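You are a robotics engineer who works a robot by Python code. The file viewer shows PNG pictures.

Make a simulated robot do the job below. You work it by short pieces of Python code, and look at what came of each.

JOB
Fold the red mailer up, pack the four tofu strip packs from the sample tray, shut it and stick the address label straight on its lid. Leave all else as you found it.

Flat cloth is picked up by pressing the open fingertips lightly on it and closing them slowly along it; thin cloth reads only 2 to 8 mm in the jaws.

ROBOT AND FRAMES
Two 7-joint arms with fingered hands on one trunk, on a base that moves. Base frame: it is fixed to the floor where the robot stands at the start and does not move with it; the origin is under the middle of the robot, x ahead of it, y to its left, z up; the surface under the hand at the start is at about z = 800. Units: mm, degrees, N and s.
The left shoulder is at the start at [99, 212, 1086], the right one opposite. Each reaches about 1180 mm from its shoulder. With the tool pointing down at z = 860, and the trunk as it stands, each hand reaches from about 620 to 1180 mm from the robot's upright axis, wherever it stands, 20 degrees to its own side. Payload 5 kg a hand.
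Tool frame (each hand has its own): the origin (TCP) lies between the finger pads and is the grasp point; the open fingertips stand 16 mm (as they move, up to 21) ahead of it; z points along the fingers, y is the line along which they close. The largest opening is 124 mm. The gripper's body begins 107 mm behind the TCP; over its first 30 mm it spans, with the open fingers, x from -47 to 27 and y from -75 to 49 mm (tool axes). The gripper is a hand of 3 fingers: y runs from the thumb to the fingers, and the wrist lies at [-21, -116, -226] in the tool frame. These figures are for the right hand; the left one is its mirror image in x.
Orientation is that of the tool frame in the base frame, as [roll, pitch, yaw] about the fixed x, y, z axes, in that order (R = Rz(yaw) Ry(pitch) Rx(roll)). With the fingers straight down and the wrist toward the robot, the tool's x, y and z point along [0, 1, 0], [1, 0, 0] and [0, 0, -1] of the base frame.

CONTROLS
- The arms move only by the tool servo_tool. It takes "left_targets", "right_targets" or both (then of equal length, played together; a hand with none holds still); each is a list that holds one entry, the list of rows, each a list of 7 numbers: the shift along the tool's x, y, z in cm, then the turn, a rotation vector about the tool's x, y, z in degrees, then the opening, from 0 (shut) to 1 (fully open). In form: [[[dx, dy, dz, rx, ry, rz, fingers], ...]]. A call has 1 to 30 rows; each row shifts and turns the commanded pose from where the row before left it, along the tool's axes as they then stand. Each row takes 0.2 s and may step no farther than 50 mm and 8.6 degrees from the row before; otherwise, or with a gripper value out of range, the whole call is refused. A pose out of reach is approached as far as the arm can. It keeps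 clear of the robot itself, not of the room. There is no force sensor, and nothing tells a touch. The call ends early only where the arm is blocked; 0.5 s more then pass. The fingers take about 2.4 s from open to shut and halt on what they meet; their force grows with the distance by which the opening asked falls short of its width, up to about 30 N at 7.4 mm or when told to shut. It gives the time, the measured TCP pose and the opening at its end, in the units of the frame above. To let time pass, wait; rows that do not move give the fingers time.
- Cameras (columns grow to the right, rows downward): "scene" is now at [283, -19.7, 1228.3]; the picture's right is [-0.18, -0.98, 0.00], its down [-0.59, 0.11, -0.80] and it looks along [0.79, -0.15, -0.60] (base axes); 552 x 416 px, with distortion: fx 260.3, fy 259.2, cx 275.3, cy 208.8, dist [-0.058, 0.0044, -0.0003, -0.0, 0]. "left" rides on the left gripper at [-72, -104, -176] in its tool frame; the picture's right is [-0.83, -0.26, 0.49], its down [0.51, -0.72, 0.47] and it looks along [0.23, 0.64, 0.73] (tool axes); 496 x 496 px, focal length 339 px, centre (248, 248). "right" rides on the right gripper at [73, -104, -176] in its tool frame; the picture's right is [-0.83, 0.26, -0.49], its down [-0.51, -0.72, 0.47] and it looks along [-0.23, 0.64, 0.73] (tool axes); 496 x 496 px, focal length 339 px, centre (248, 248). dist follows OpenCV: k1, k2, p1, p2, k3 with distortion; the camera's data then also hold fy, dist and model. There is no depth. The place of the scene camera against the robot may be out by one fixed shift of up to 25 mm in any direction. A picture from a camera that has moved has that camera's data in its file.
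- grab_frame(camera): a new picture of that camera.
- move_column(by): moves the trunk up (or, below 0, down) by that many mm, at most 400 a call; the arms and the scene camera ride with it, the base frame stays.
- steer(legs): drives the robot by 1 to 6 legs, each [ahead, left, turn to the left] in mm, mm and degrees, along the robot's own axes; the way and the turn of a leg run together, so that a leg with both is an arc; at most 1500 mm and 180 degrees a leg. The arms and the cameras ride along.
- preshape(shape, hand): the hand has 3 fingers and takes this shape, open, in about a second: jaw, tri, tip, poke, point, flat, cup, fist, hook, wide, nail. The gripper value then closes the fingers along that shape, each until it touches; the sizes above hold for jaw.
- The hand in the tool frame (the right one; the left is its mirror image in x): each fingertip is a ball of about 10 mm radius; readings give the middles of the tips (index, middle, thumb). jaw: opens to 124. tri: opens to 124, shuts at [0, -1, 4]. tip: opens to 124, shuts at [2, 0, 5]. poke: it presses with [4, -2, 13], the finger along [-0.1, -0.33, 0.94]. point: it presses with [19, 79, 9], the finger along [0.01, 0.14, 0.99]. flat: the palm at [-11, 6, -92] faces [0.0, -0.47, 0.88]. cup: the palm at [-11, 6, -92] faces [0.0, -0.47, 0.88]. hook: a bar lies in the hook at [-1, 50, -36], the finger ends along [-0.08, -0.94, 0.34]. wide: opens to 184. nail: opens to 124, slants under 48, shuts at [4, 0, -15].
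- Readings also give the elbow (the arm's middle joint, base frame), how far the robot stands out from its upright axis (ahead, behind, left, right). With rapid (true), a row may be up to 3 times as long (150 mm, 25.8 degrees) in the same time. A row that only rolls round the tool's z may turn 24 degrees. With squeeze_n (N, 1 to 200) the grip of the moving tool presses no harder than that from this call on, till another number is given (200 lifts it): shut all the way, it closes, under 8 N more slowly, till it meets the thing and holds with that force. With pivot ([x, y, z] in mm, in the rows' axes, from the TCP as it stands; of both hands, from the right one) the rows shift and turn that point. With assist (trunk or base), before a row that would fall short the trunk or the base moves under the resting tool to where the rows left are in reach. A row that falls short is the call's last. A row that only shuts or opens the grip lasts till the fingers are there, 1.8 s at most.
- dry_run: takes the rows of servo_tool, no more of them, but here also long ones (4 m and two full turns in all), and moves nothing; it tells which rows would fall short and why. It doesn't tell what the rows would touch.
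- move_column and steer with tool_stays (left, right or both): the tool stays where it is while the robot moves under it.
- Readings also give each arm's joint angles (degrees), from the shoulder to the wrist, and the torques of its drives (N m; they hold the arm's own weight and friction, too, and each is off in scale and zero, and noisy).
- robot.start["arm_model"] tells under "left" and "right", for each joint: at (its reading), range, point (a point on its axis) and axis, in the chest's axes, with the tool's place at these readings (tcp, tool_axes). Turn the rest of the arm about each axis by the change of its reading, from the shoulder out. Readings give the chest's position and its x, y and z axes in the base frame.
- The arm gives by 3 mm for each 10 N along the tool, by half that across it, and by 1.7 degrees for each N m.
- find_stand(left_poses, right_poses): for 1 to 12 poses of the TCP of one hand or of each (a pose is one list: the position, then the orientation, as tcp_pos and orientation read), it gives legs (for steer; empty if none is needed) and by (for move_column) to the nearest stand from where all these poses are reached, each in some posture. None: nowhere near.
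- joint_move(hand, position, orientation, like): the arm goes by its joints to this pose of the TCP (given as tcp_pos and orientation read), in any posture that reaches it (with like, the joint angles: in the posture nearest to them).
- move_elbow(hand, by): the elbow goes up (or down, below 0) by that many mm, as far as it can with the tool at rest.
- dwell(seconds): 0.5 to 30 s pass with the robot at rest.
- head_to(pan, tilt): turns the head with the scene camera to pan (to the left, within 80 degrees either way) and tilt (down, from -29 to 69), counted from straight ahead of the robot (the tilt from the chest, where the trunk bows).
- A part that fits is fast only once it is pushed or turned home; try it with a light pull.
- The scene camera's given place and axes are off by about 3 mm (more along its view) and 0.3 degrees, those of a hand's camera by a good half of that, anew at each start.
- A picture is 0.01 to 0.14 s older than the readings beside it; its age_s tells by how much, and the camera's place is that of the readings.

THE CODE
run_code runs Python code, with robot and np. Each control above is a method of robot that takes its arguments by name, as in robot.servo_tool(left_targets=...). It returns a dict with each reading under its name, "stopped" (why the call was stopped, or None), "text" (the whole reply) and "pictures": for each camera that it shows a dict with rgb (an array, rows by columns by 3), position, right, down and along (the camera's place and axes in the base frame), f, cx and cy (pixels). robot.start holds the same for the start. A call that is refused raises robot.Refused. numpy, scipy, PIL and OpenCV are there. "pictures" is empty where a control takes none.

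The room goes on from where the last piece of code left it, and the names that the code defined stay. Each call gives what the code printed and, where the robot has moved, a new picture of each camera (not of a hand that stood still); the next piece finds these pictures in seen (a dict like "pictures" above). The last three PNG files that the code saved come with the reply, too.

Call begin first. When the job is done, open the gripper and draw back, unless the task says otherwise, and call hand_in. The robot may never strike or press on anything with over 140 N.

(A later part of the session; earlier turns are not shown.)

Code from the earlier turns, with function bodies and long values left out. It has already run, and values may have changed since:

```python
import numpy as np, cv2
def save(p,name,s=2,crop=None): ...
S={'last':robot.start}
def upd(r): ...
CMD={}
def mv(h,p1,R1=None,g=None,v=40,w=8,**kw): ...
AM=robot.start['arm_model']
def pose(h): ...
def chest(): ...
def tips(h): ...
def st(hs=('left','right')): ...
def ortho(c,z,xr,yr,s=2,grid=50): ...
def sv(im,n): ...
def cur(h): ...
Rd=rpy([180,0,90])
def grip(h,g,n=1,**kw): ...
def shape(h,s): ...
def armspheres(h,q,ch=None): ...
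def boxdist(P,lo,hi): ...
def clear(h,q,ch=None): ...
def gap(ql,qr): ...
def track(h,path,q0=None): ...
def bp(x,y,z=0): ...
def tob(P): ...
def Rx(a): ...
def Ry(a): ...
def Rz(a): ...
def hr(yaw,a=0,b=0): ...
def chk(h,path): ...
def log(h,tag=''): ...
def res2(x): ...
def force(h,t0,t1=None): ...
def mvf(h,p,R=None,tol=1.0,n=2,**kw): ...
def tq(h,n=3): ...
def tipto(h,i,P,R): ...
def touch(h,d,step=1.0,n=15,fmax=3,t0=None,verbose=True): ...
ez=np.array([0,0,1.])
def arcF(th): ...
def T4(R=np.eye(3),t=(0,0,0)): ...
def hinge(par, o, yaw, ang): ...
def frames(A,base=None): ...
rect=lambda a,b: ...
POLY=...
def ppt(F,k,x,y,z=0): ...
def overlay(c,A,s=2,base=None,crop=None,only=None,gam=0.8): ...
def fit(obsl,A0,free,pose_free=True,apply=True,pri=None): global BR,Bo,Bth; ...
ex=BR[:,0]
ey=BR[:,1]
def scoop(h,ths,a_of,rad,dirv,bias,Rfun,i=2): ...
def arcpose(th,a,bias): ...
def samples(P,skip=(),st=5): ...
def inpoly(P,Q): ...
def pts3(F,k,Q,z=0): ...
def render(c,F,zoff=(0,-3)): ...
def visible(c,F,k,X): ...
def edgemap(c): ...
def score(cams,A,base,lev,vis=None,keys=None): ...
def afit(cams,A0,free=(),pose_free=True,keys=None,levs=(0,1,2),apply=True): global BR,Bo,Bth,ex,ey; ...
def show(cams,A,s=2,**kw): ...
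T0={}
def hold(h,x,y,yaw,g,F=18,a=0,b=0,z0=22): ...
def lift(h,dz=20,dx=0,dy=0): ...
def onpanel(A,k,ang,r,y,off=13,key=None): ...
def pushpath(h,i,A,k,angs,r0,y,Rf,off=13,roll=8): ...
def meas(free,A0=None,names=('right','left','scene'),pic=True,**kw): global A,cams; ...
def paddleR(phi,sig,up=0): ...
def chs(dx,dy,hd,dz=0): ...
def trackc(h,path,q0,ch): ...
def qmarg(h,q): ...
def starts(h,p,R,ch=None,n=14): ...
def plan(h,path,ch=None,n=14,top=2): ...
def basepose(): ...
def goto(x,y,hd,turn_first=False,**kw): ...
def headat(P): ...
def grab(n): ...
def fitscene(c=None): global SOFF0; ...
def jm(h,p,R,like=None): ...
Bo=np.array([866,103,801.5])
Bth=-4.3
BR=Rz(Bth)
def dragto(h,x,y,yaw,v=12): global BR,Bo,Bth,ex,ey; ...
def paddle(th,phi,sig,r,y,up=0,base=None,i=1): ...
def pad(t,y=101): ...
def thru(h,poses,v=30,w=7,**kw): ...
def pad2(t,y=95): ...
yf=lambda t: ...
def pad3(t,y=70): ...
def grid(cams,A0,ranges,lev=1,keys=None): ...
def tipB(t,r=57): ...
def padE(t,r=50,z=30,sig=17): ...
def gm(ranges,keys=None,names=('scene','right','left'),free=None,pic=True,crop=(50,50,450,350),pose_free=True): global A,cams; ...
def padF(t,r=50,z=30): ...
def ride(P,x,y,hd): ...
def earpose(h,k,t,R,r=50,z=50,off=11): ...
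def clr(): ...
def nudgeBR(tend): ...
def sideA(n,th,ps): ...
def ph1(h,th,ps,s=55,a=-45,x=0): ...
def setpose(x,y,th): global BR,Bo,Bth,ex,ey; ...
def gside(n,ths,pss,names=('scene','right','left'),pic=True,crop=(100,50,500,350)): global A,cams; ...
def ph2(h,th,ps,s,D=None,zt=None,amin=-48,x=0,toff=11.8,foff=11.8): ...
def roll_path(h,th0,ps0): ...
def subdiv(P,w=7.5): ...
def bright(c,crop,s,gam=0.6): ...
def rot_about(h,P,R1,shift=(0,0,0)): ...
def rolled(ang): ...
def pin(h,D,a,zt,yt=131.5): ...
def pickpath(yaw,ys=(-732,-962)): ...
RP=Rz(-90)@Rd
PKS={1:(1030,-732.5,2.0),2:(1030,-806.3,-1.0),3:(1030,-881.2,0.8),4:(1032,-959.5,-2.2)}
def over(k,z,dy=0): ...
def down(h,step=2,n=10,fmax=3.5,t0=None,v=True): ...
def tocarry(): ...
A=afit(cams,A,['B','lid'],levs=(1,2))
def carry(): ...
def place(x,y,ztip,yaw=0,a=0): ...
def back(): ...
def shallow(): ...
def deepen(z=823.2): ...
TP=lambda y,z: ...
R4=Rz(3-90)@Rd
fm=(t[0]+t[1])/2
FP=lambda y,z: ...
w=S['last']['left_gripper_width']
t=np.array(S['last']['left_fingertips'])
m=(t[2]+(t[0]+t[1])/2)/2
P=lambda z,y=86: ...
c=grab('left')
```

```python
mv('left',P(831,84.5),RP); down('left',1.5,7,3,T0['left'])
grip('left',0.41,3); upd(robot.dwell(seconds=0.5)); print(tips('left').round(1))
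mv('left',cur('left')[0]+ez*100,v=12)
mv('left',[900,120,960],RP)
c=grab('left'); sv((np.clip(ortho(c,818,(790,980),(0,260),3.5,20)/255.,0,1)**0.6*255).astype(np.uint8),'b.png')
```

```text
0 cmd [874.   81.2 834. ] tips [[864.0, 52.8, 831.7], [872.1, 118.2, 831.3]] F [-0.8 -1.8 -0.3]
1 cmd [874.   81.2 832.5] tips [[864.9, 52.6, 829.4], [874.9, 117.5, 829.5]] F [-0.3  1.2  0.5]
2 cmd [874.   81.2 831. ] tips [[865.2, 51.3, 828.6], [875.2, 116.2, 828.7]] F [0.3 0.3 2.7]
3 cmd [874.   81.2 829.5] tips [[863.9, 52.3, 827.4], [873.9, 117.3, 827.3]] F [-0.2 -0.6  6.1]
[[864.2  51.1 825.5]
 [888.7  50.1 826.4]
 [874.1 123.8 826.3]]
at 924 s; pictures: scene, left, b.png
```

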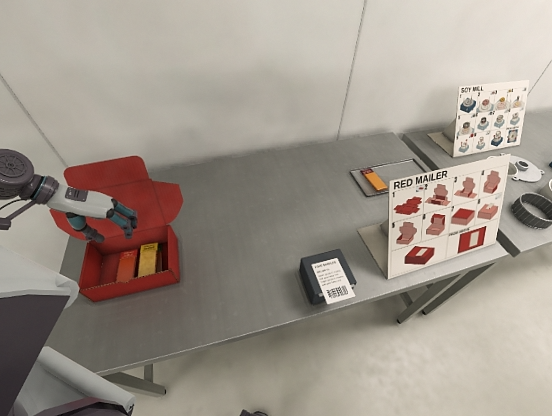

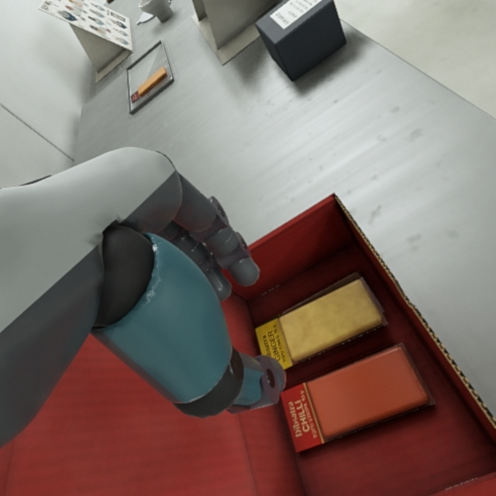

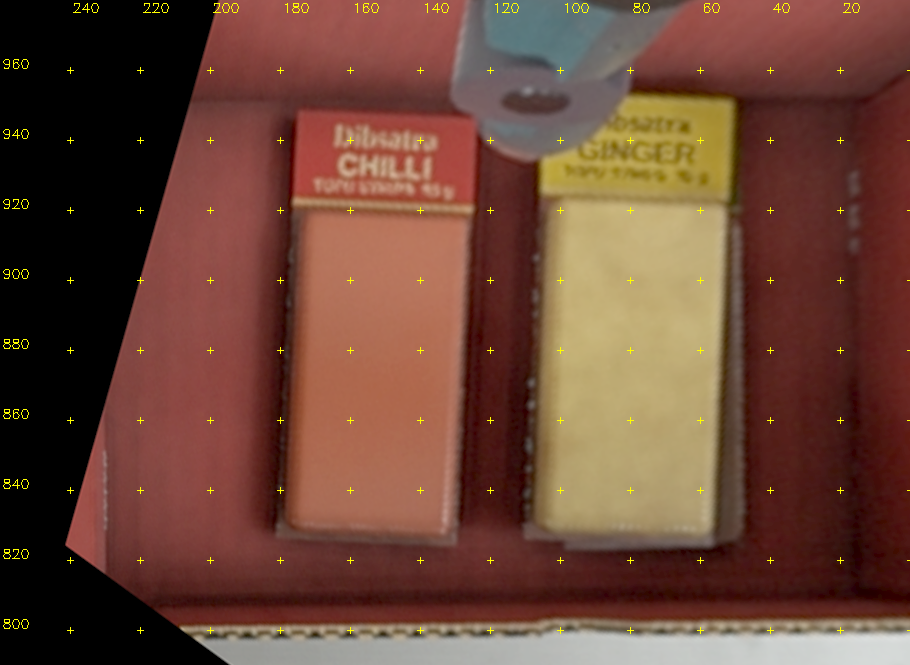

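```python
setpose(882.5,122.5,0)
back(); headat([1040,-800,850])
mv('left',[1085,-730,890],RP); clr()
c=grab('left'); sv(ortho(c,811,(955,1125),(-1020,-680),3.5,20),'a.png')
qs,err,cl=trackc('left',[(np.array([880,-110,840.]),RP),(np.array([880,-110,915.]),RP),(np.array([876,150,915.]),RP),(np.array([876,150,832.]),RP)],[78,101,-103,119,113,-32,-60],chs(305,-290,-35)); print(err,cl,np.round(qs).astype(int).tolist(),[qmarg('left',q) for q in qs])
```

```text
base [ 303.9 -552.8  -35.3] None
{'left': {'table': 205, 'disp': 141, 'card': 179}, 'right': {'table': 649, 'disp': 684, 'card': 534}}
left err 0.0 {'table': 156, 'disp': 161, 'card': 140} gap 558 [83, 58, -94, 88, 102, -38, -35]
{'left': {'table': 155, 'disp': 290, 'card': 142}, 'right': {'table': 650, 'disp': 684, 'card': 535}}
{'left': {'table': 135, 'disp': 307, 'card': 171}, 'right': {'table': 649, 'disp': 684, 'card': 534}}
0.0 {'table': 78, 'disp': 209, 'card': 427} [[76, 94, -111, 113, 120, -24, -71], [79, 101, -104, 118, 114, -32, -62], [86, 116, -113, 100, 137, -52, -101], [91, 110, -127, 94, 143, -46, -110]] [31.432812185833242, 25.78553123838377, 27.29124472333416, 19.806057588784057]
at 934 s; pictures: scene, right, left, a.png
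```

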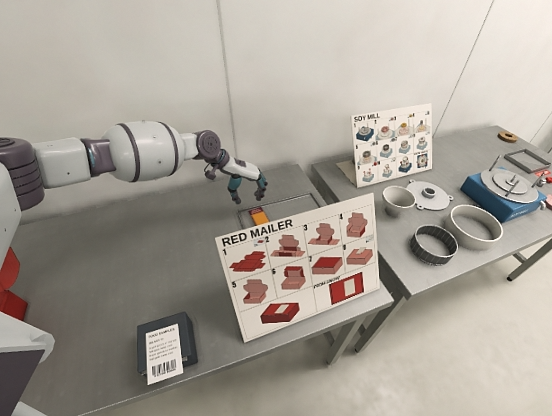

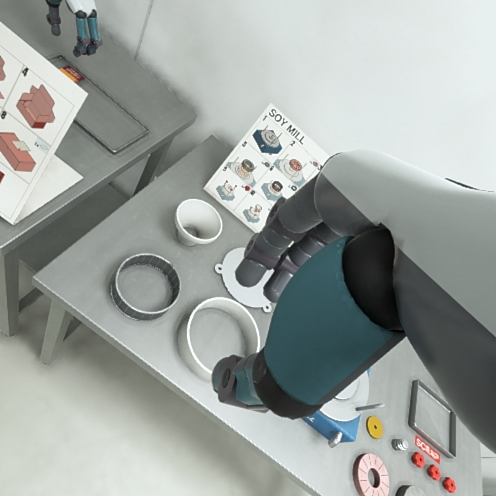

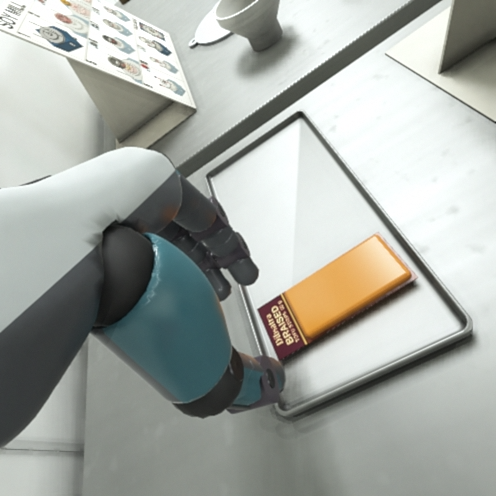

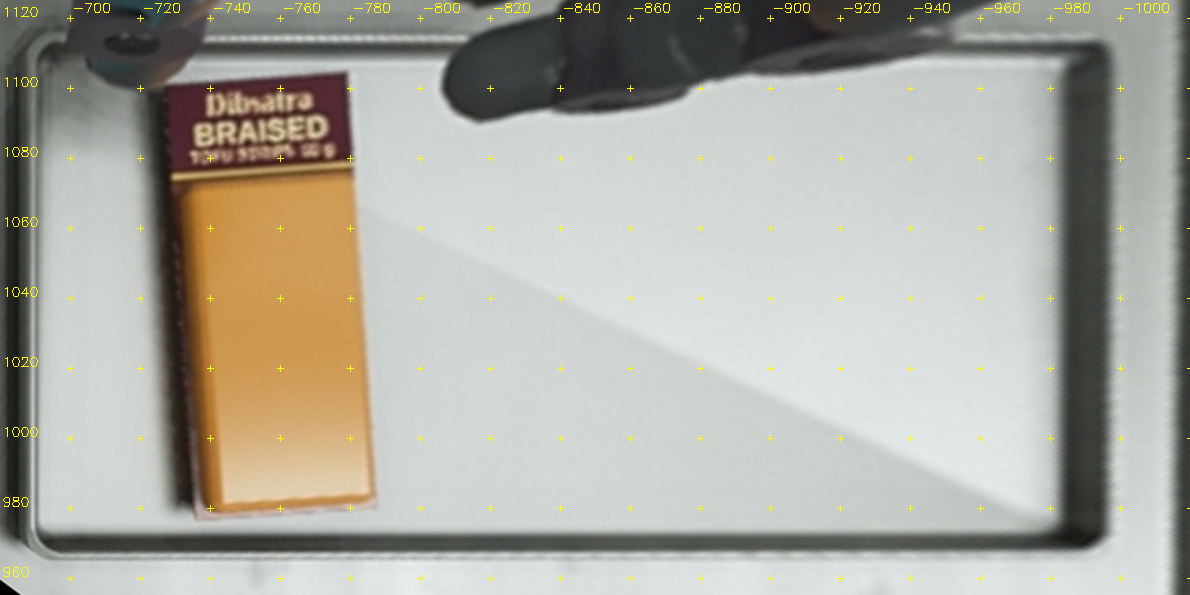

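```python
PKS[1]=(1029,-758.3,3.9)
grip('left',0.45,2); upd(robot.dwell(seconds=0.5))
p,R=over(1,850,-2.0); R=R@Rx(0.7); mvf('left',p,R); p,_=over(1,828,-2.0); mvf('left',p,R,tol=0.8); print(tips('left').round(1).tolist())
T0['left']=np.array(S['last']['left_joint torques']); mv('left',cur('left')[0]-ez*4); down('left',1.5,8,3,T0['left'])
mv('left',cur('left')[0]+ez*1.5)
grip('left',0.0,1,squeeze_n=7); grip('left',0.0,3); print('grip',S['last']['left_gripper_width'],tips('left').round(1).tolist())
mv('left',cur('left')[0]+ez*22,v=4); print('w',S['last']['left_gripper_width'],np.round(S['last']['left_fingertips'],1).tolist())
c=grab('left'); save(c,'a.png',3,(120,130,450,480))
```

```text
[[1023.6, -798.2, 822.5], [1048.0, -796.1, 822.9], [1026.9, -722.9, 825.3]]
0 cmd [1029.  -760.3  822.5] tips [[1023.1, -797.5, 816.9], [1026.4, -722.2, 819.7]] F [-0.4  0.8  1.4]
1 cmd [1029.  -760.3  821. ] tips [[1022.7, -799.3, 814.8], [1026.0, -722.4, 818.0]] F [1.1 0.1 2. ]
2 cmd [1029.  -760.3  819.5] tips [[1022.7, -799.7, 814.7], [1025.8, -722.9, 817.7]] F [ 1.  -1.6  3.6]
grip 45.2 [[1022.5, -792.8, 814.6], [1046.9, -791.6, 815.3], [1027.3, -727.1, 816.8]]
w 45.4 [[-8.8, 31.4, 5.4], [15.7, 31.8, 4.7], [0.5, -33.9, 4.0]]
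at 945 s; pictures: scene, left, a.png
```

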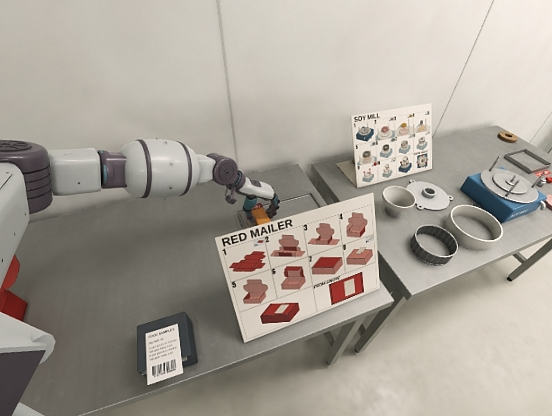

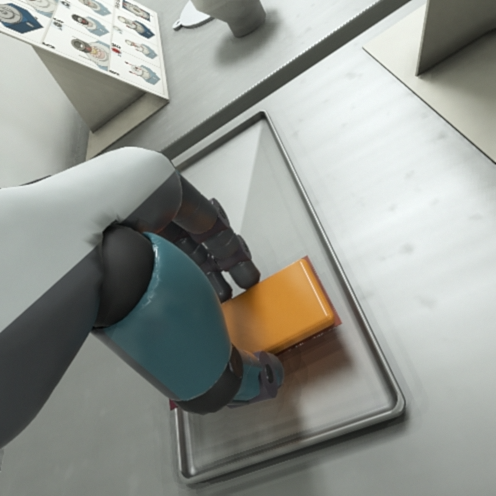

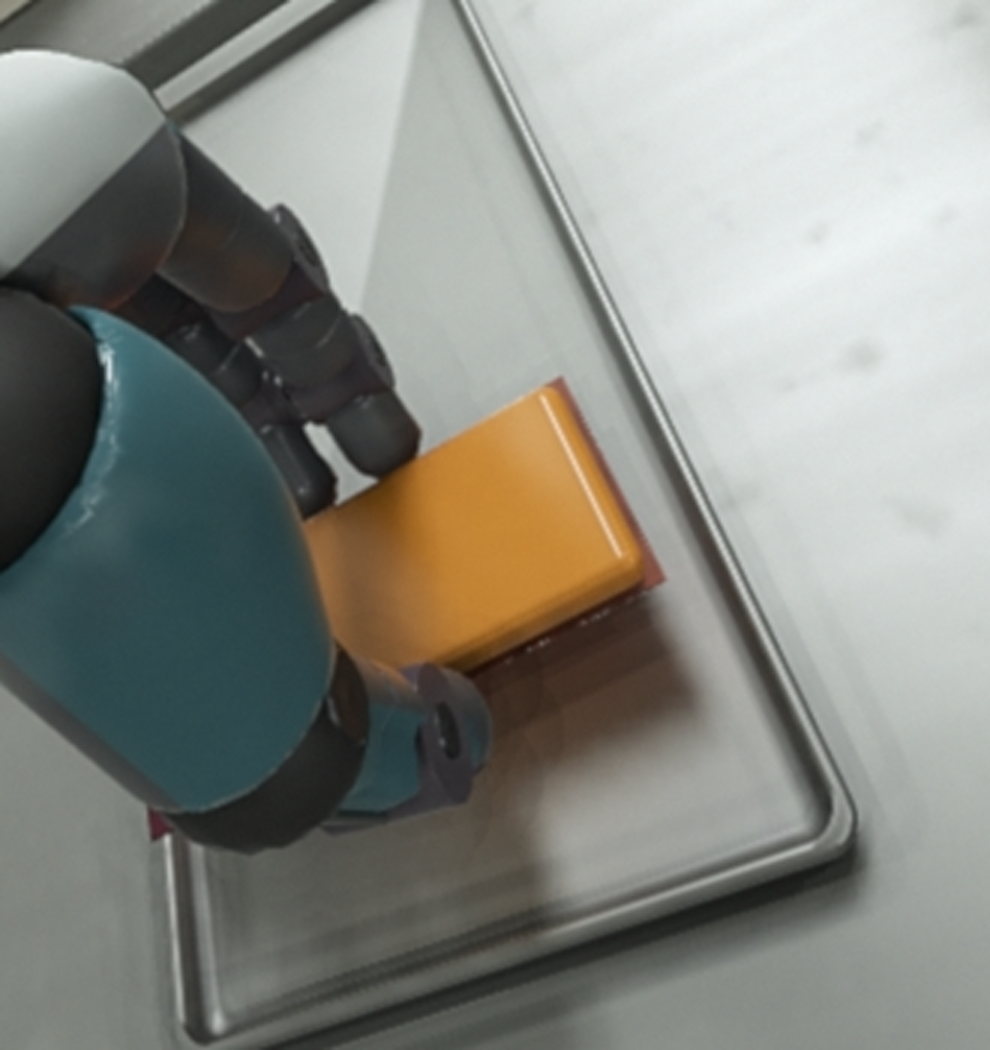

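```python
RPa=RP@Rx(0.7)
path=[(np.array([1029,-755,845.]),RPa),(np.array([1020,-620,845.]),RPa),(np.array([1000,-500,836.]),RPa),(np.array([885,-370,836.]),RPa)]
chk('left',path); thru('left',path,v=14); clr(); print('w',S['last']['left_gripper_width'],np.round(S['last']['left_fingertips'],1).tolist())
bx,by,bh=basepose(); goto(bx,by+270,bh); st(('left',)); clr(); print(np.round(S['last']['left_fingertips'],1).tolist())
```

```text
left err 0.1 {'table': 82, 'disp': 90, 'card': 103} gap 551 [64, 94, -99, 112, 121, -24, -71]
{'left': {'table': 81, 'disp': 90, 'card': 166}, 'right': {'table': 649, 'disp': 684, 'card': 534}}
w 45.4 [[-8.8, 31.4, 5.4], [15.7, 31.8, 4.7], [0.5, -33.9, 4.0]]
base [ 300.3 -279.8  -35.2] None
left [885.8 -99.1 835.4] [-1.793e+02 -1.000e-01 -1.000e-01] w 0.0 jaw q [60, 94, -95, 112, 122, -23, -72] el [ 713.  273. 1368.] tips [[877.6, -103.8, 830.6], [901.2, -103.3, 831.6], [886.3, -90.6, 831.8]]
t 955.3 stopped None
{'left': {'table': 81, 'disp': 209, 'card': 436}, 'right': {'table': 591, 'disp': 580, 'card': 432}}
[[-8.2, 4.8, 4.7], [15.4, 4.3, 3.8], [0.5, -8.4, 3.7]]
at 955 s; pictures: scene, right, left
```

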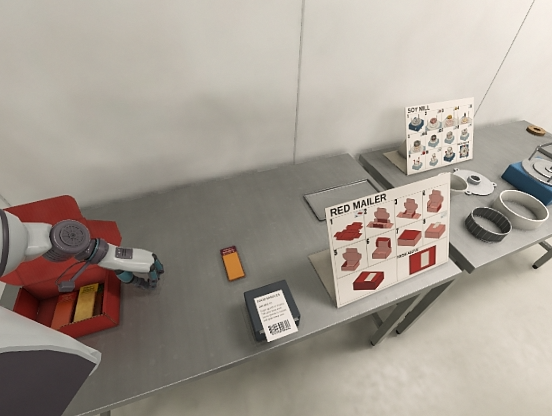

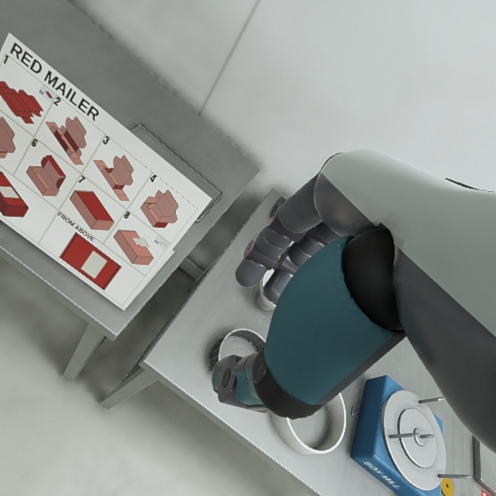

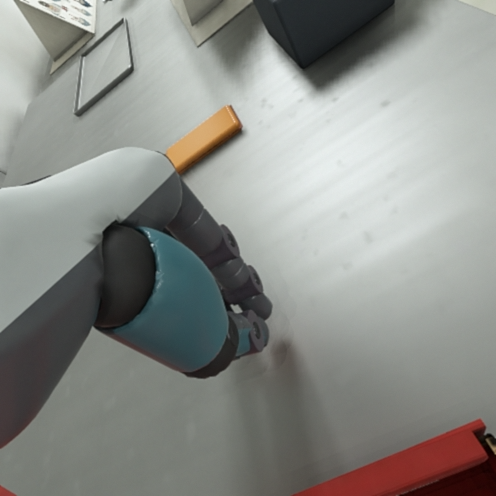

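```python
grip('left',0.45,2,squeeze_n=200)
chk('left',[(np.array([900,-130,900.]),RP),(np.array([945,-330,890.]),RP)])
thru('left',[(np.array([900,-130,900.]),RP),(np.array([945,-330,890.]),RP)]); clr()
c=grab('left'); sv(ortho(c,807.5,(800,1000),(-480,-280),4,20),'a.png')
```

```text
left err 0.0 {'table': 113, 'disp': 163, 'card': 229} gap 574 [68, 74, -85, 108, 91, -35, -29]
{'left': {'table': 133, 'disp': 166, 'card': 226}, 'right': {'table': 589, 'disp': 578, 'card': 429}}
at 959 s; pictures: scene, left, a.png
```

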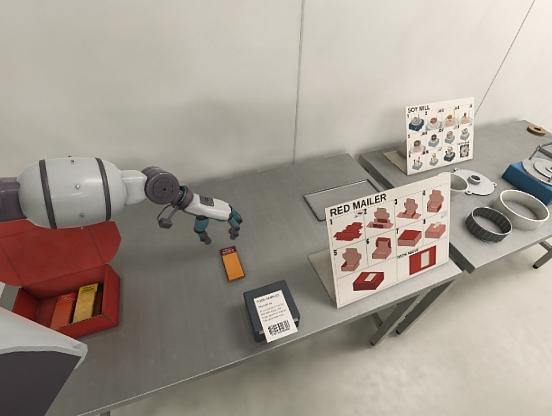

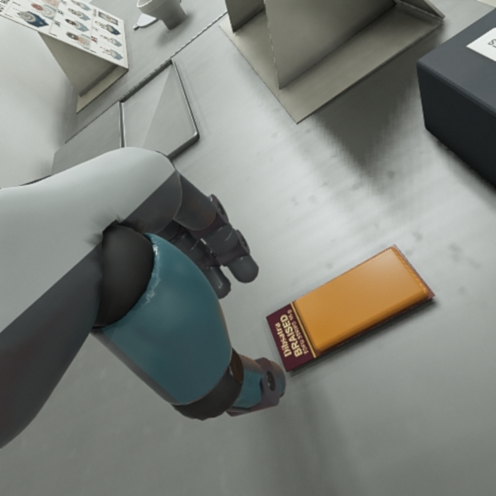

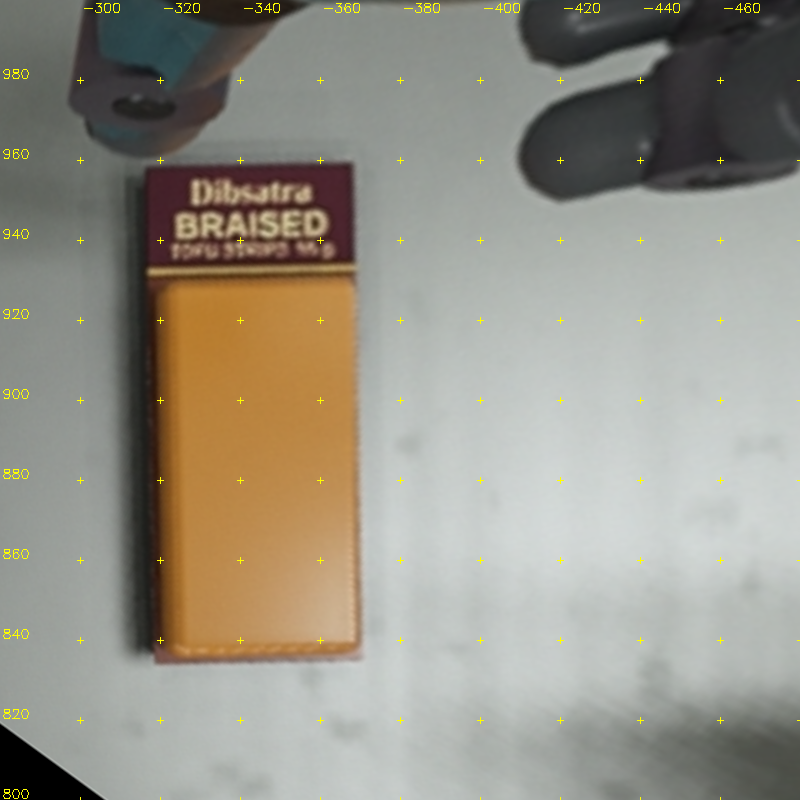

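```python
PKS[1]=(885,-343.7,0.9)
upd(robot.move_elbow(hand='left',by=40)); CMD.clear()
p,R=over(1,850,-2.0); chk('left',[(p,R),(p-ez*34,R)]); mvf('left',p,R); p,_=over(1,825,-2.0); mvf('left',p,R,tol=0.8); print(tips('left').round(1).tolist()); clr()
T0['left']=np.array(S['last']['left_joint torques']); mv('left',cur('left')[0]-ez*4); down('left',1.5,8,3,T0['left'])
mv('left',cur('left')[0]+ez*1.5)
grip('left',0.0,1,squeeze_n=7); grip('left',0.0,3); print('grip',S['last']['left_gripper_width'],tips('left').round(1).tolist())
mv('left',cur('left')[0]+ez*12,v=4); print('w',S['last']['left_gripper_width'],np.round(S['last']['left_fingertips'],1).tolist())
path=[(np.array([876,-105,829.]),RP)]; chk('left',path+[(np.array([876,-105,905.]),RP),(np.array([875,148,905.]),RP),(np.array([875,148,832.]),RP)])
thru('left',path,v=14); print('w',S['last']['left_gripper_width'],np.round(S['last']['left_fingertips'],1).tolist()); clr()
```

```text
left err 0.1 {'table': 62, 'disp': 87, 'card': 191} gap 570 [81, 69, -112, 111, 74, -20, -10]
[[876.5, -382.5, 821.0], [900.4, -382.0, 820.2], [885.2, -305.4, 819.8]]
{'left': {'table': 70, 'disp': 89, 'card': 192}, 'right': {'table': 589, 'disp': 579, 'card': 430}}
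0 cmd [ 885.  -345.7  819.5] tips [[877.6, -382.7, 815.5], [886.3, -305.6, 814.4]] F [-1.2 -1.7 -1.5]
1 cmd [ 885.  -345.7  818. ] tips [[877.1, -382.5, 814.2], [885.7, -305.5, 813.1]] F [-1.1  0.5  1.1]
2 cmd [ 885.  -345.7  816.5] tips [[877.2, -382.3, 814.0], [885.7, -305.2, 812.9]] F [-0.4  0.4  2.1]
3 cmd [ 885.  -345.7  815. ] tips [[877.5, -383.0, 812.8], [886.0, -305.9, 811.7]] F [-0.3 -1.  -0.2]
4 cmd [ 885.  -345.7  813.5] tips [[877.7, -383.0, 812.7], [886.2, -305.9, 811.6]] F [-1.3  2.   7. ]
grip 46.6 [[877.0, -376.1, 812.6], [901.1, -377.0, 812.2], [885.0, -310.7, 813.6]]
w 46.6 [[-8.6, 31.2, 4.5], [15.5, 32.4, 5.0], [0.1, -34.1, 3.2]]
left err 0.1 {'table': 73, 'disp': 91, 'card': 240} gap 575 [93, 111, -127, 95, 140, -46, -108]
w 46.6 [[-8.6, 31.2, 4.5], [15.5, 32.4, 5.0], [0.1, -34.1, 3.2]]
{'left': {'table': 74, 'disp': 203, 'card': 433}, 'right': {'table': 589, 'disp': 578, 'card': 429}}
at 975 s; pictures: scene, left
```

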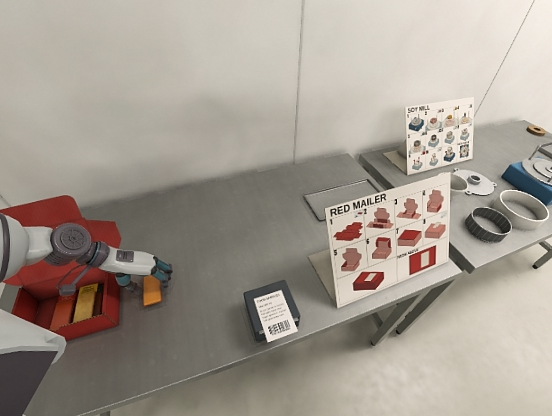

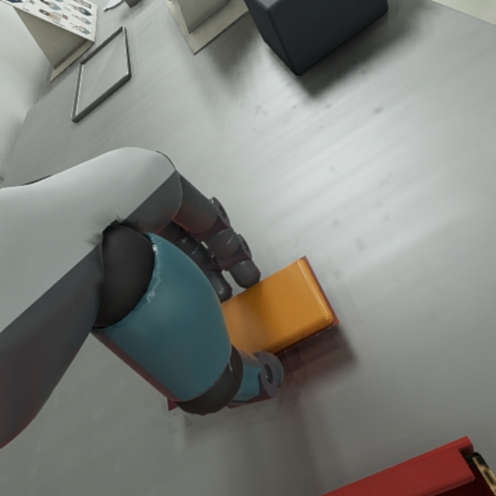

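```python
def boxpts(A_=None,keys=None,step=15):
    F=frames(A_ or A); out=[]
    for k,P in POLY.items():
        if keys and k not in keys: continue
        lo,hi=P.min(0),P.max(0); X,Y=np.meshgrid(np.linspace(lo[0],hi[0],max(2,int((hi[0]-lo[0])/step)+1)),np.linspace(lo[1],hi[1],max(2,int((hi[1]-lo[1])/step)+1)))
        Q=[q for q in np.c_[X.ravel(),Y.ravel()] if cv2.pointPolygonTest(P.astype(np.float32),(float(q[0]),float(q[1])),True)>-0.5]+list(P)
        out+=[ppt(F,k,*q) for q in Q]
    return np.array(out)
def boxgap(h,q,BP,ch=None):
    sp=armspheres(h,q,ch); d=(np.linalg.norm(sp[:,None,:3]-BP[None],axis=2).min(1)-sp[:,3]); return int(d.min()),int(d.argmin())
path=[(np.array([876,-105,905.]),RP),(np.array([875,148,905.]),RP),(np.array([875,148,850.]),RP)]
qs=chk('left',path); BP=boxpts(keys=['lid','tuck','wL','wR']); print([boxgap('left',q,BP) for q in qs])
if min(boxgap('left',q,BP)[0] for q in qs)>15:
    thru('left',path,v=11); print('w',S['last']['left_gripper_width'],tips('left').round(1).tolist())
```

```text
left err 0.1 {'table': 96, 'disp': 209, 'card': 432} gap 575 [90, 112, -123, 97, 140, -46, -106]
[(107, 20), (97, 22), (72, 22)]
w 45.0 [[871.3, 117.7, 846.3], [895.4, 116.4, 845.7], [880.5, 182.2, 846.9]]
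at 983 s; pictures: scene, left
```

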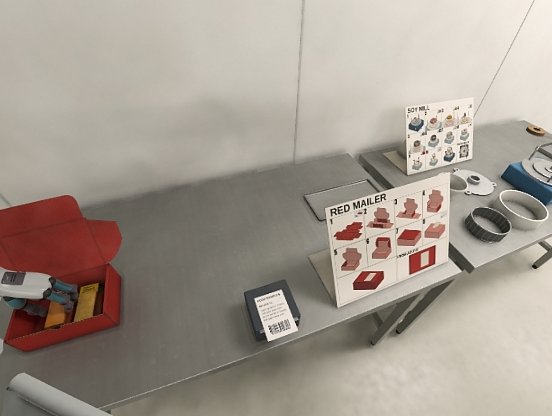

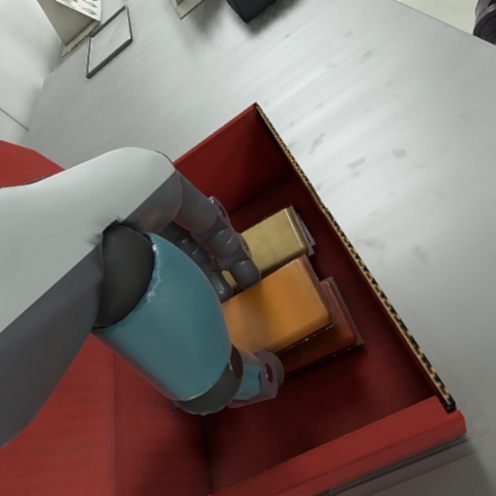

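```python
CMD.pop('left',None); mv('left',pose('left')[0]+np.array([-5,3,-9.]),Rz(-1-90)@Rd,v=8); T0['left']=np.array(S['last']['left_joint torques'])
down('left',1.5,9,3,T0['left'])
grip('left',0.41,3,squeeze_n=200); upd(robot.dwell(seconds=0.5)); print(tips('left').round(1))
mv('left',cur('left')[0]+ez*100,v=12)
mv('left',[905,100,960],RP)
c=grab('left'); sv((np.clip(ortho(c,824,(790,980),(0,260),3.5,20)/255.,0,1)**0.6*255).astype(np.uint8),'b.png')
```

```text
0 cmd [875.1 151.8 840.3] tips [[864.2, 120.0, 835.8], [874.1, 184.5, 836.3]] F [-0.2  0.3 -2.9]
1 cmd [875.1 151.8 838.8] tips [[865.3, 120.4, 834.0], [875.1, 184.8, 834.3]] F [-0.2 -0.7 -1.5]
2 cmd [875.1 151.8 837.3] tips [[865.7, 119.8, 833.2], [875.5, 184.3, 833.5]] F [-0.7  1.   2. ]
3 cmd [875.1 151.8 835.8] tips [[865.4, 119.8, 831.8], [875.2, 184.2, 832.1]] F [-0.3 -0.3 -0.6]
4 cmd [875.1 151.8 834.3] tips [[865.3, 120.2, 829.5], [875.1, 184.6, 829.8]] F [ 0.1 -0.4 -0.5]
5 cmd [875.1 151.8 832.8] tips [[865.5, 120.9, 828.7], [875.3, 185.4, 829.0]] F [0.8 1.9 2.1]
6 cmd [875.1 151.8 831.3] tips [[864.9, 120.0, 827.2], [874.7, 184.4, 827.5]] F [0.2 1.4 1.9]
7 cmd [875.1 151.8 829.8] tips [[864.8, 119.9, 826.7], [874.6, 184.4, 827.0]] F [-0.  -0.1  3.2]
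[[864.7 116.9 826. ]
 [889.  115.8 826.2]
 [874.8 186.6 826.4]]
at 993 s; pictures: scene, left, b.png
```

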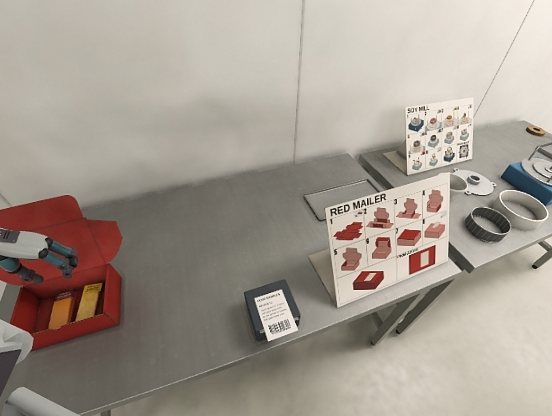

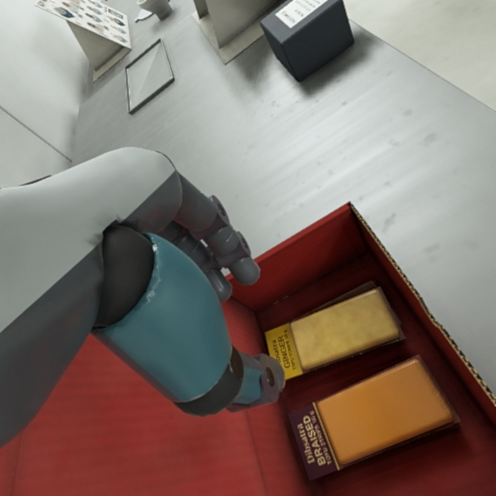

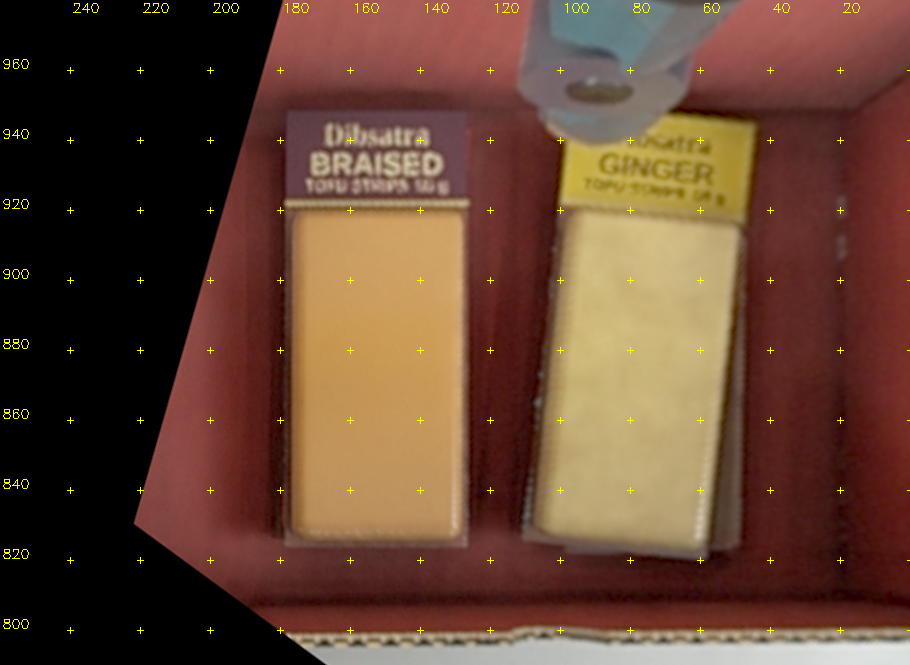

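```python
mv('left',[880,120,1180],RP)
goto(130,190,0); st(); clr()
upd(robot.move_column(by=-190)); CMD.clear(); st(); clr(); print(chest(),basepose())
headat([900,150,900])
```

```text
base [134.1 194.7  -0.8] None
left [ 379.3  853.  1180.1] [1.798e+02 1.000e-01 3.460e+01] w 50.5 jaw q [85, 126, -80, 110, 134, -74, -77] el [ -87.  816. 1443.] tips [[391.0, 818.3, 1175.4], [412.0, 833.0, 1175.6], [359.3, 882.5, 1175.8]]
right [ 753.3 -370.3 1321.7] [-179.8    0.3  135.7] w 48.6 jaw q [71, 68, -26, 84, 97, -95, -33] el [ 319. -460. 1303.] tips [[770.4, -339.6, 1316.5], [788.4, -355.6, 1317.3], [728.1, -396.2, 1317.6]]
t 999.8 stopped None
{'left': {'table': 674, 'disp': 1058, 'card': 1305}, 'right': {'table': 522, 'disp': 429, 'card': 362}}
left [378.3 852.7 990.5] [180.    0.2  34.6] w 50.5 jaw q [103, 134, -80, 113, 138, -75, -84] el [ -68.  775. 1274.] tips [[390.1, 818.0, 985.7], [411.0, 832.7, 985.8], [358.4, 882.1, 986.3]]
right [ 754.2 -369.4 1133.3] [179.9   0.2 135.7] w 48.6 jaw q [76, 70, -4, 94, 97, -100, -29] el [ 347. -469. 1074.] tips [[771.4, -338.6, 1128.3], [789.3, -354.6, 1129.0], [729.0, -395.2, 1129.0]]
t 1002.7 stopped None
{'left': {'table': 560, 'disp': 950, 'card': 1211}, 'right': {'table': 319, 'disp': 235, 'card': 228}}
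(array([ 198.63824889,  194.08424995, 1178.7       ]), array([[ 8.48678638e-01,  1.45856515e-02,  5.28707696e-01],
       [-1.24612828e-02,  9.99893612e-01, -7.58164733e-03],
       [-5.28762031e-01, -1.53993977e-04,  8.48770105e-01]])) (np.float64(134.0287076464467), np.float64(194.69020398218123), -0.6999999999999993)
at 1004 s; pictures: scene, right, left
```

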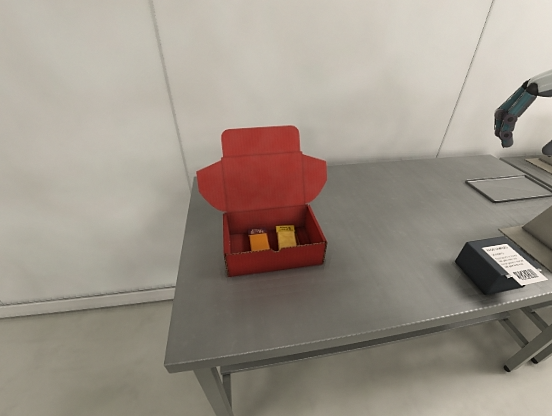

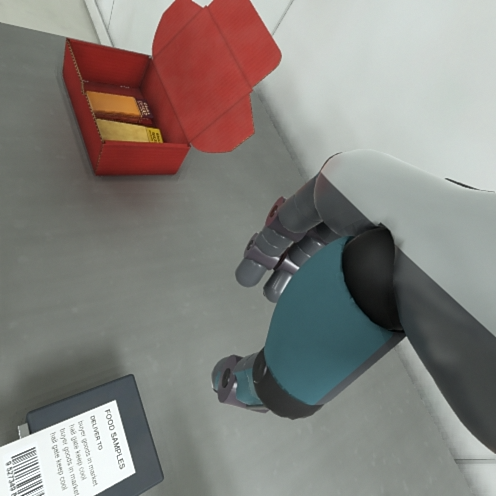

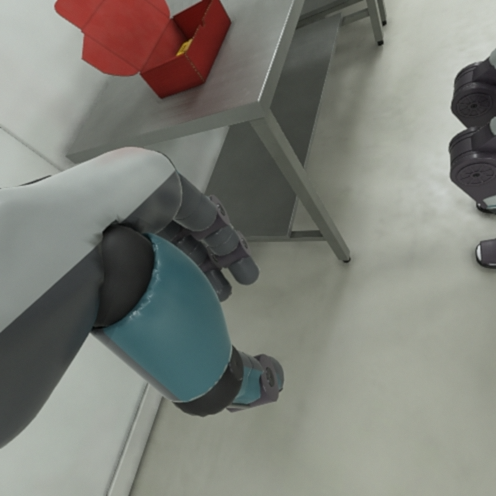

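```python
bx,by,bh=basepose(); c_,R_=chest(); cp=Rz(-bh)@(c_-np.array([bx,by,0])); cR=Rz(-bh)@R_
setpose(882.5,122.5,0); fitscene()
cams=[grab(n) for n in ('scene','right')]; A=afit(cams,A,['B','lid'],levs=(1,2))
sv(np.hstack([overlay(cams[1],A,3,crop=(0,0,300,300)),overlay(cams[0],A,4.5,crop=(170,100,370,300))]),'a.png')
def ori(z,y):
    z=np.array(z,float); z/=np.linalg.norm(z); y=np.array(y,float); y=y-z*(y@z); y/=np.linalg.norm(y); return np.c_[np.cross(y,z),y,z]
def clampp(h,pitch=30,yt=108,zt=34,back=0,up=0):
    sg=1 if h=='left' else -1; p_=np.radians(pitch); R=BR@ori((0,-sg*np.cos(p_),-np.sin(p_)),(1,0,0))
    return bp(0,sg*yt,zt)-R@np.array([sg*3.5,0,-8])-R[:,2]*back+ez*up,R
print(np.array(AM['left']['range']).round().tolist())
keep=(Bo.copy(),Bth)
for yb in (122,195):
    setpose(882,yb,0)
    for pitch in (25,40):
        print('box y',yb,'pitch',pitch)
        chk('right',[clampp('right',pitch,back=60,up=120),clampp('right',pitch,back=60),clampp('right',pitch)])
chk('left',[(np.array([700,600,1050.]),Rz(-55)@Rd),clampp('left',30,back=60,up=120),clampp('left',30)])
setpose(*keep[0][:2],keep[1])
```

```text
scene offset W [-10.5  18.5  -4.7]
shift [-2.   0.   0.4] {'B': 87.9, 'lid': -25.7} score 1719
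Bo [880.5 122.5 801.5] 0.4
[[-66.0, 170.0], [-23.0, 147.0], [-147.0, 147.0], [2.0, 144.0], [-164.0, 164.0], [-115.0, 115.0], [-172.0, 172.0]]
box y 122 pitch 25
right err 0.0 {'table': -14, 'disp': -30, 'card': 187} gap 519 [48, 36, -12, 102, 82, -50, 31]
box y 122 pitch 40
right err 0.0 {'table': 18, 'disp': -15, 'card': 208} gap 526 [53, 40, -18, 107, 68, -55, 40]
box y 195 pitch 25
right err 0.0 {'table': -25, 'disp': 14, 'card': 202} gap 514 [50, 32, -18, 105, 73, -48, 39]
box y 195 pitch 40
right err 0.0 {'table': 9, 'disp': 27, 'card': 219} gap 520 [55, 35, -23, 109, 59, -55, 47]
left err 0.1 {'table': 52, 'disp': 665, 'card': 917} gap 559 [74, 57, -59, 107, 75, -21, 59]
at 1004 s; pictures: a.png
```

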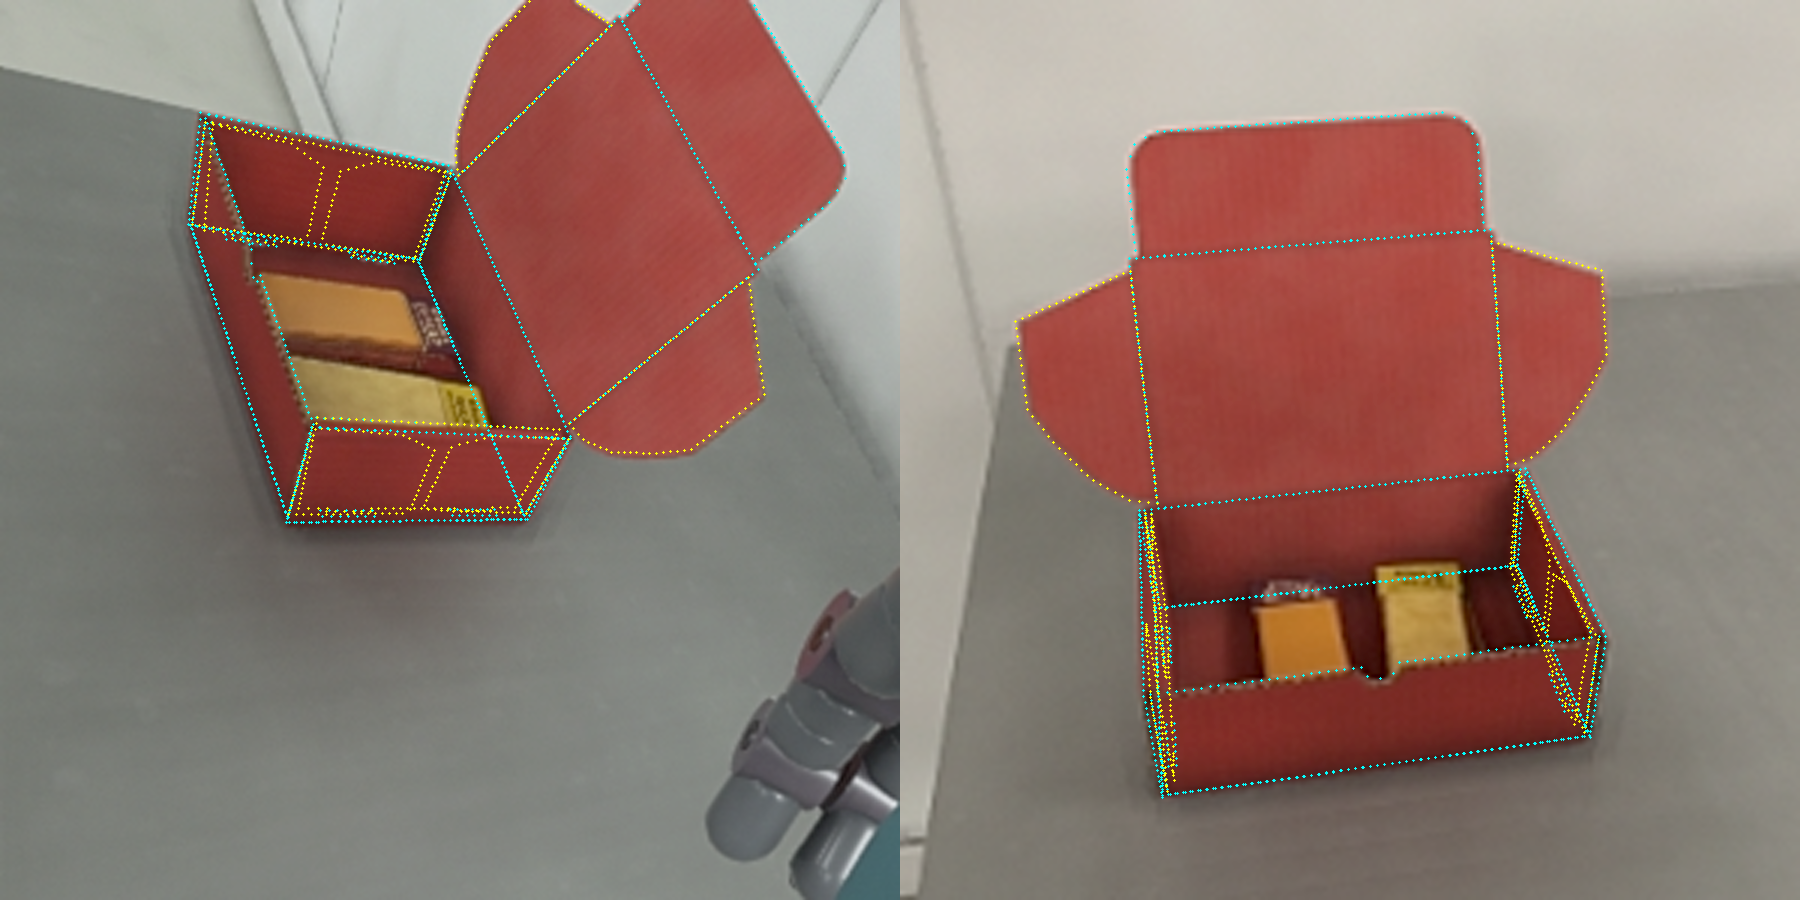

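```python
print(POLY['wL'].round(1).tolist()); print(POLY['tuck'].round(0).tolist())
shape('left','point'); print(S['last']['left_fingertips'])
PT={'left':np.array(S['last']['left_fingertips'][0])}; PT['right']=PT['left']*[-1,1,1]
def wingpose(h,phi,r,u=80,dl=0,p=50,off=11.5):
    n='wL' if h=='left' else 'wR'; sg=1 if h=='left' else -1
    F=frames({**A,n:phi,'lid':A['lid']+dl}); tip=ppt(F,n,r,-sg*u,-off)
    F0=frames(A); U=F0['lid'][:3,0]; out=sg*ey; p_=np.radians(p)
    R=ori(-out*np.cos(p_)-U*np.sin(p_),U)
    return tip-R@PT[h],R
WP=[wingpose('left',0,55,off=45),wingpose('left',0,55,off=14)]+[wingpose('left',ph,r) for ph,r in ((15,56),(30,57),(45,57),(60,56),(75,54),(90,52),(105,49),(118,47),(128,46))]
for e in WP: print(tob(e[0]+e[1]@PT['left']).round(0),tob(e[0]).round(0))
pre=(WP[0][0]+ey*70+ez*20,WP[0][1])
qs=chk('left',[(np.array([750,560,1080.]),Rz(-70)@Rd@Rx(-20)),pre]+WP); print([qmarg('left',q).__round__() for q in qs])
chk('right',[(bp(-20,-200,230),hr(80)),(bp(-15,-117,130),hr(90)),(bp(-15,-117,45),hr(90))])
```

```text
[[0.0, -3.0], [16.1, -7.1], [36.3, -21.2], [56.4, -46.4], [69.0, -67.5], [69.0, -120.0], [0.0, -143.1]]
[[0.0, -105.0], [52.0, -105.0], [66.0, -99.0], [72.0, -85.0], [72.0, 85.0], [66.0, 99.0], [52.0, 105.0], [0.0, 105.0]]
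[[-18.1, 79.4, -0.2], [14.5, -8.8, -67.9], [-23.8, 39.1, -32.1]]
[156. 164. 128.] [148. 225.  74.]
[129. 164. 142.] [121. 225.  88.]
[113. 166. 150.] [106. 227.  96.]
[100. 164. 157.] [ 92. 225. 104.]
[ 88. 158. 164.] [ 80. 219. 110.]
[ 79. 147. 169.] [ 71. 208. 115.]
[ 73. 134. 172.] [ 65. 195. 118.]
[ 70. 121. 173.] [ 63. 182. 119.]
[ 72. 108. 172.] [ 64. 168. 118.]
[ 75.  97. 171.] [ 67. 158. 117.]
[ 78.  90. 169.] [ 70. 151. 115.]
left err 67.5 {'table': 94, 'disp': 696, 'card': 911} gap 470 [108, 9, -58, 5, 137, -106, -73]
[28, 3, 3, 3, 3, 3, 3, 3, 3, 3, 3, 3, 3]
right err 0.0 {'table': 81, 'disp': 21, 'card': 215} gap 525 [78, 36, -32, 92, 85, -93, -53]
at 1006 s; pictures: scene, left
```

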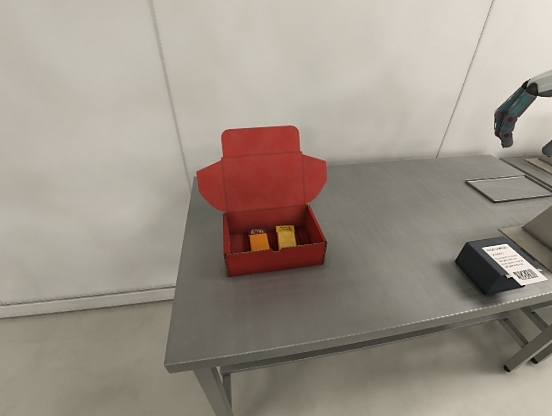

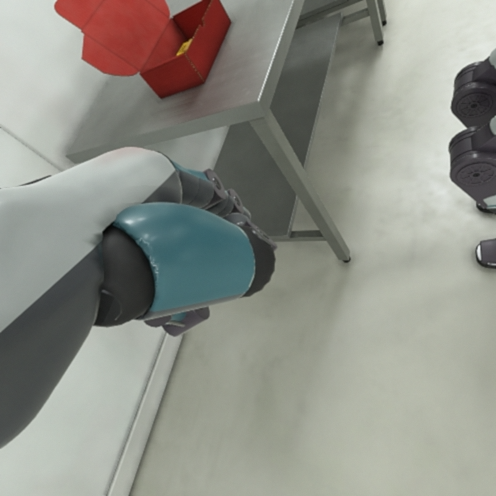

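```python
def wingpose(h,phi,r,u=80,dl=0,p=50,off=11.5,lean=None):
    n='wL' if h=='left' else 'wR'; sg=1 if h=='left' else -1
    F=frames({**A,n:phi,'lid':A['lid']+dl}); tip=ppt(F,n,r,-sg*u,-off)
    U=frames(A)['lid'][:3,0] if lean is None else ex*np.sin(np.radians(lean))+ez*np.cos(np.radians(lean))
    out=sg*ey; p_=np.radians(p); R=ori(-out*np.cos(p_)-U*np.sin(p_),U)
    return tip-R@PT[h],R
def wingpath(h,lean=15,p=50): return [wingpose(h,0,55,off=45,lean=lean,p=p),wingpose(h,0,55,off=14,lean=lean,p=p)]+[wingpose(h,ph,r,lean=lean*max(0,1-ph/90),p=p) for ph,r in ((15,56),(30,57),(45,57),(60,56),(75,54),(90,52),(105,49),(118,47),(128,46))]
keep=(Bo.copy(),Bth); setpose(880,195,0)
for base in ((200,195,0),(260,195,0)):
    ch=chs(*base); print(base)
    for h,q0 in (('left',[90,40,-55,90,110,-75,-45]),('right',[90,40,-55,90,110,-75,-45])):
        W_=wingpath(h); qs,err,cl=trackc(h,[W_[0]]*2+W_,q0,ch); qs,err,cl=trackc(h,[W_[0]]+W_,qs[1],ch); print(' wing',h,err,cl,np.round(qs[1]).astype(int).tolist(),np.round(qs[-1]).astype(int).tolist())
    pa=[(bp(-15,-117,130),hr(90))]*2+[(bp(-15,-117,45),hr(90))]; qs,err,cl=trackc('right',pa,[90,40,-55,90,110,-75,-45],ch); print(' pinch',err,cl,np.round(qs[-1]).astype(int).tolist())
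    pa=[clampp('left',30,back=60,up=120)]*2+[clampp('left',30)]; qs,err,cl=trackc('left',pa,[74,57,-59,107,75,-21,59],ch); print(' clamp',err,cl,np.round(qs[-1]).astype(int).tolist())
    for yaw in (0,25):
        pa=[(bp(80,0,250),hr(yaw))]*2+[(bp(-180,0,110),hr(yaw,10)),(bp(-70,0,120),hr(yaw,-25)),(bp(-50,0,70),hr(yaw,-25))]; qs,err,cl=trackc('right',pa,[70,40,-45,90,40,-75,0],ch); print(' close',yaw,err,cl,np.round(qs).astype(int).tolist()[1:])
setpose(*keep[0][:2],keep[1])
```

```text
(200, 195, 0)
 wing left 0.2 {'table': 130, 'disp': 732, 'card': 961} [90, 34, -43, 50, 130, -90, -73] [80, 42, -39, 80, 129, -73, -73]
 wing right 0.2 {'table': 76, 'disp': -10, 'card': 213} [90, 34, -43, 49, 130, -90, -73] [81, 41, -39, 80, 128, -73, -72]
 pinch 0.0 {'table': 92, 'disp': 46, 'card': 220} [90, 48, -60, 106, 95, -72, -41]
 clamp 0.0 {'table': 52, 'disp': 665, 'card': 917} [69, 61, -57, 116, 62, -20, 71]
 close 0 0.0 {'table': 90, 'disp': 71, 'card': 273} [[98, 19, -46, 107, 37, -112, 53], [99, 32, -70, 139, 54, -112, 92], [102, 35, -86, 139, 11, -104, 89], [99, 36, -89, 135, 6, -99, 90]]
 close 25 0.2 {'table': 41, 'disp': -3, 'card': 252} [[94, 19, -38, 106, 45, -103, 29], [82, 29, -52, 139, 49, -112, 55], [72, 39, -52, 140, 16, -78, 49], [68, 40, -54, 136, 12, -71, 49]]
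(260, 195, 0)
 wing left 0.2 {'table': 130, 'disp': 732, 'card': 961} [82, 42, -41, 66, 133, -84, -69] [75, 48, -38, 91, 130, -68, -70]
 wing right 0.2 {'table': 76, 'disp': -19, 'card': 184} [82, 41, -42, 66, 133, -84, -69] [75, 47, -38, 91, 130, -68, -70]
 pinch 0.0 {'table': 92, 'disp': 48, 'card': 186} [88, 53, -60, 115, 94, -70, -36]
 clamp 0.0 {'table': 52, 'disp': 665, 'card': 917} [62, 66, -54, 124, 50, -19, 82]
 close 0 30.3 {'table': 89, 'disp': 104, 'card': 277} [[103, 25, -54, 116, 46, -112, 65], [106, 30, -77, 141, 60, -112, 101], [109, 30, -94, 141, 15, -112, 98], [105, 34, -98, 141, 6, -106, 99]]
 close 25 41.6 {'table': -55, 'disp': 52, 'card': 300} [[92, 21, -38, 115, 46, -108, 34], [88, 29, -59, 141, 55, -112, 64], [51, 16, -30, 141, 13, -89, 20], [42, 17, -29, 141, 8, -80, 16]]
at 1006 s; pictures: none, as the robot has not moved
```

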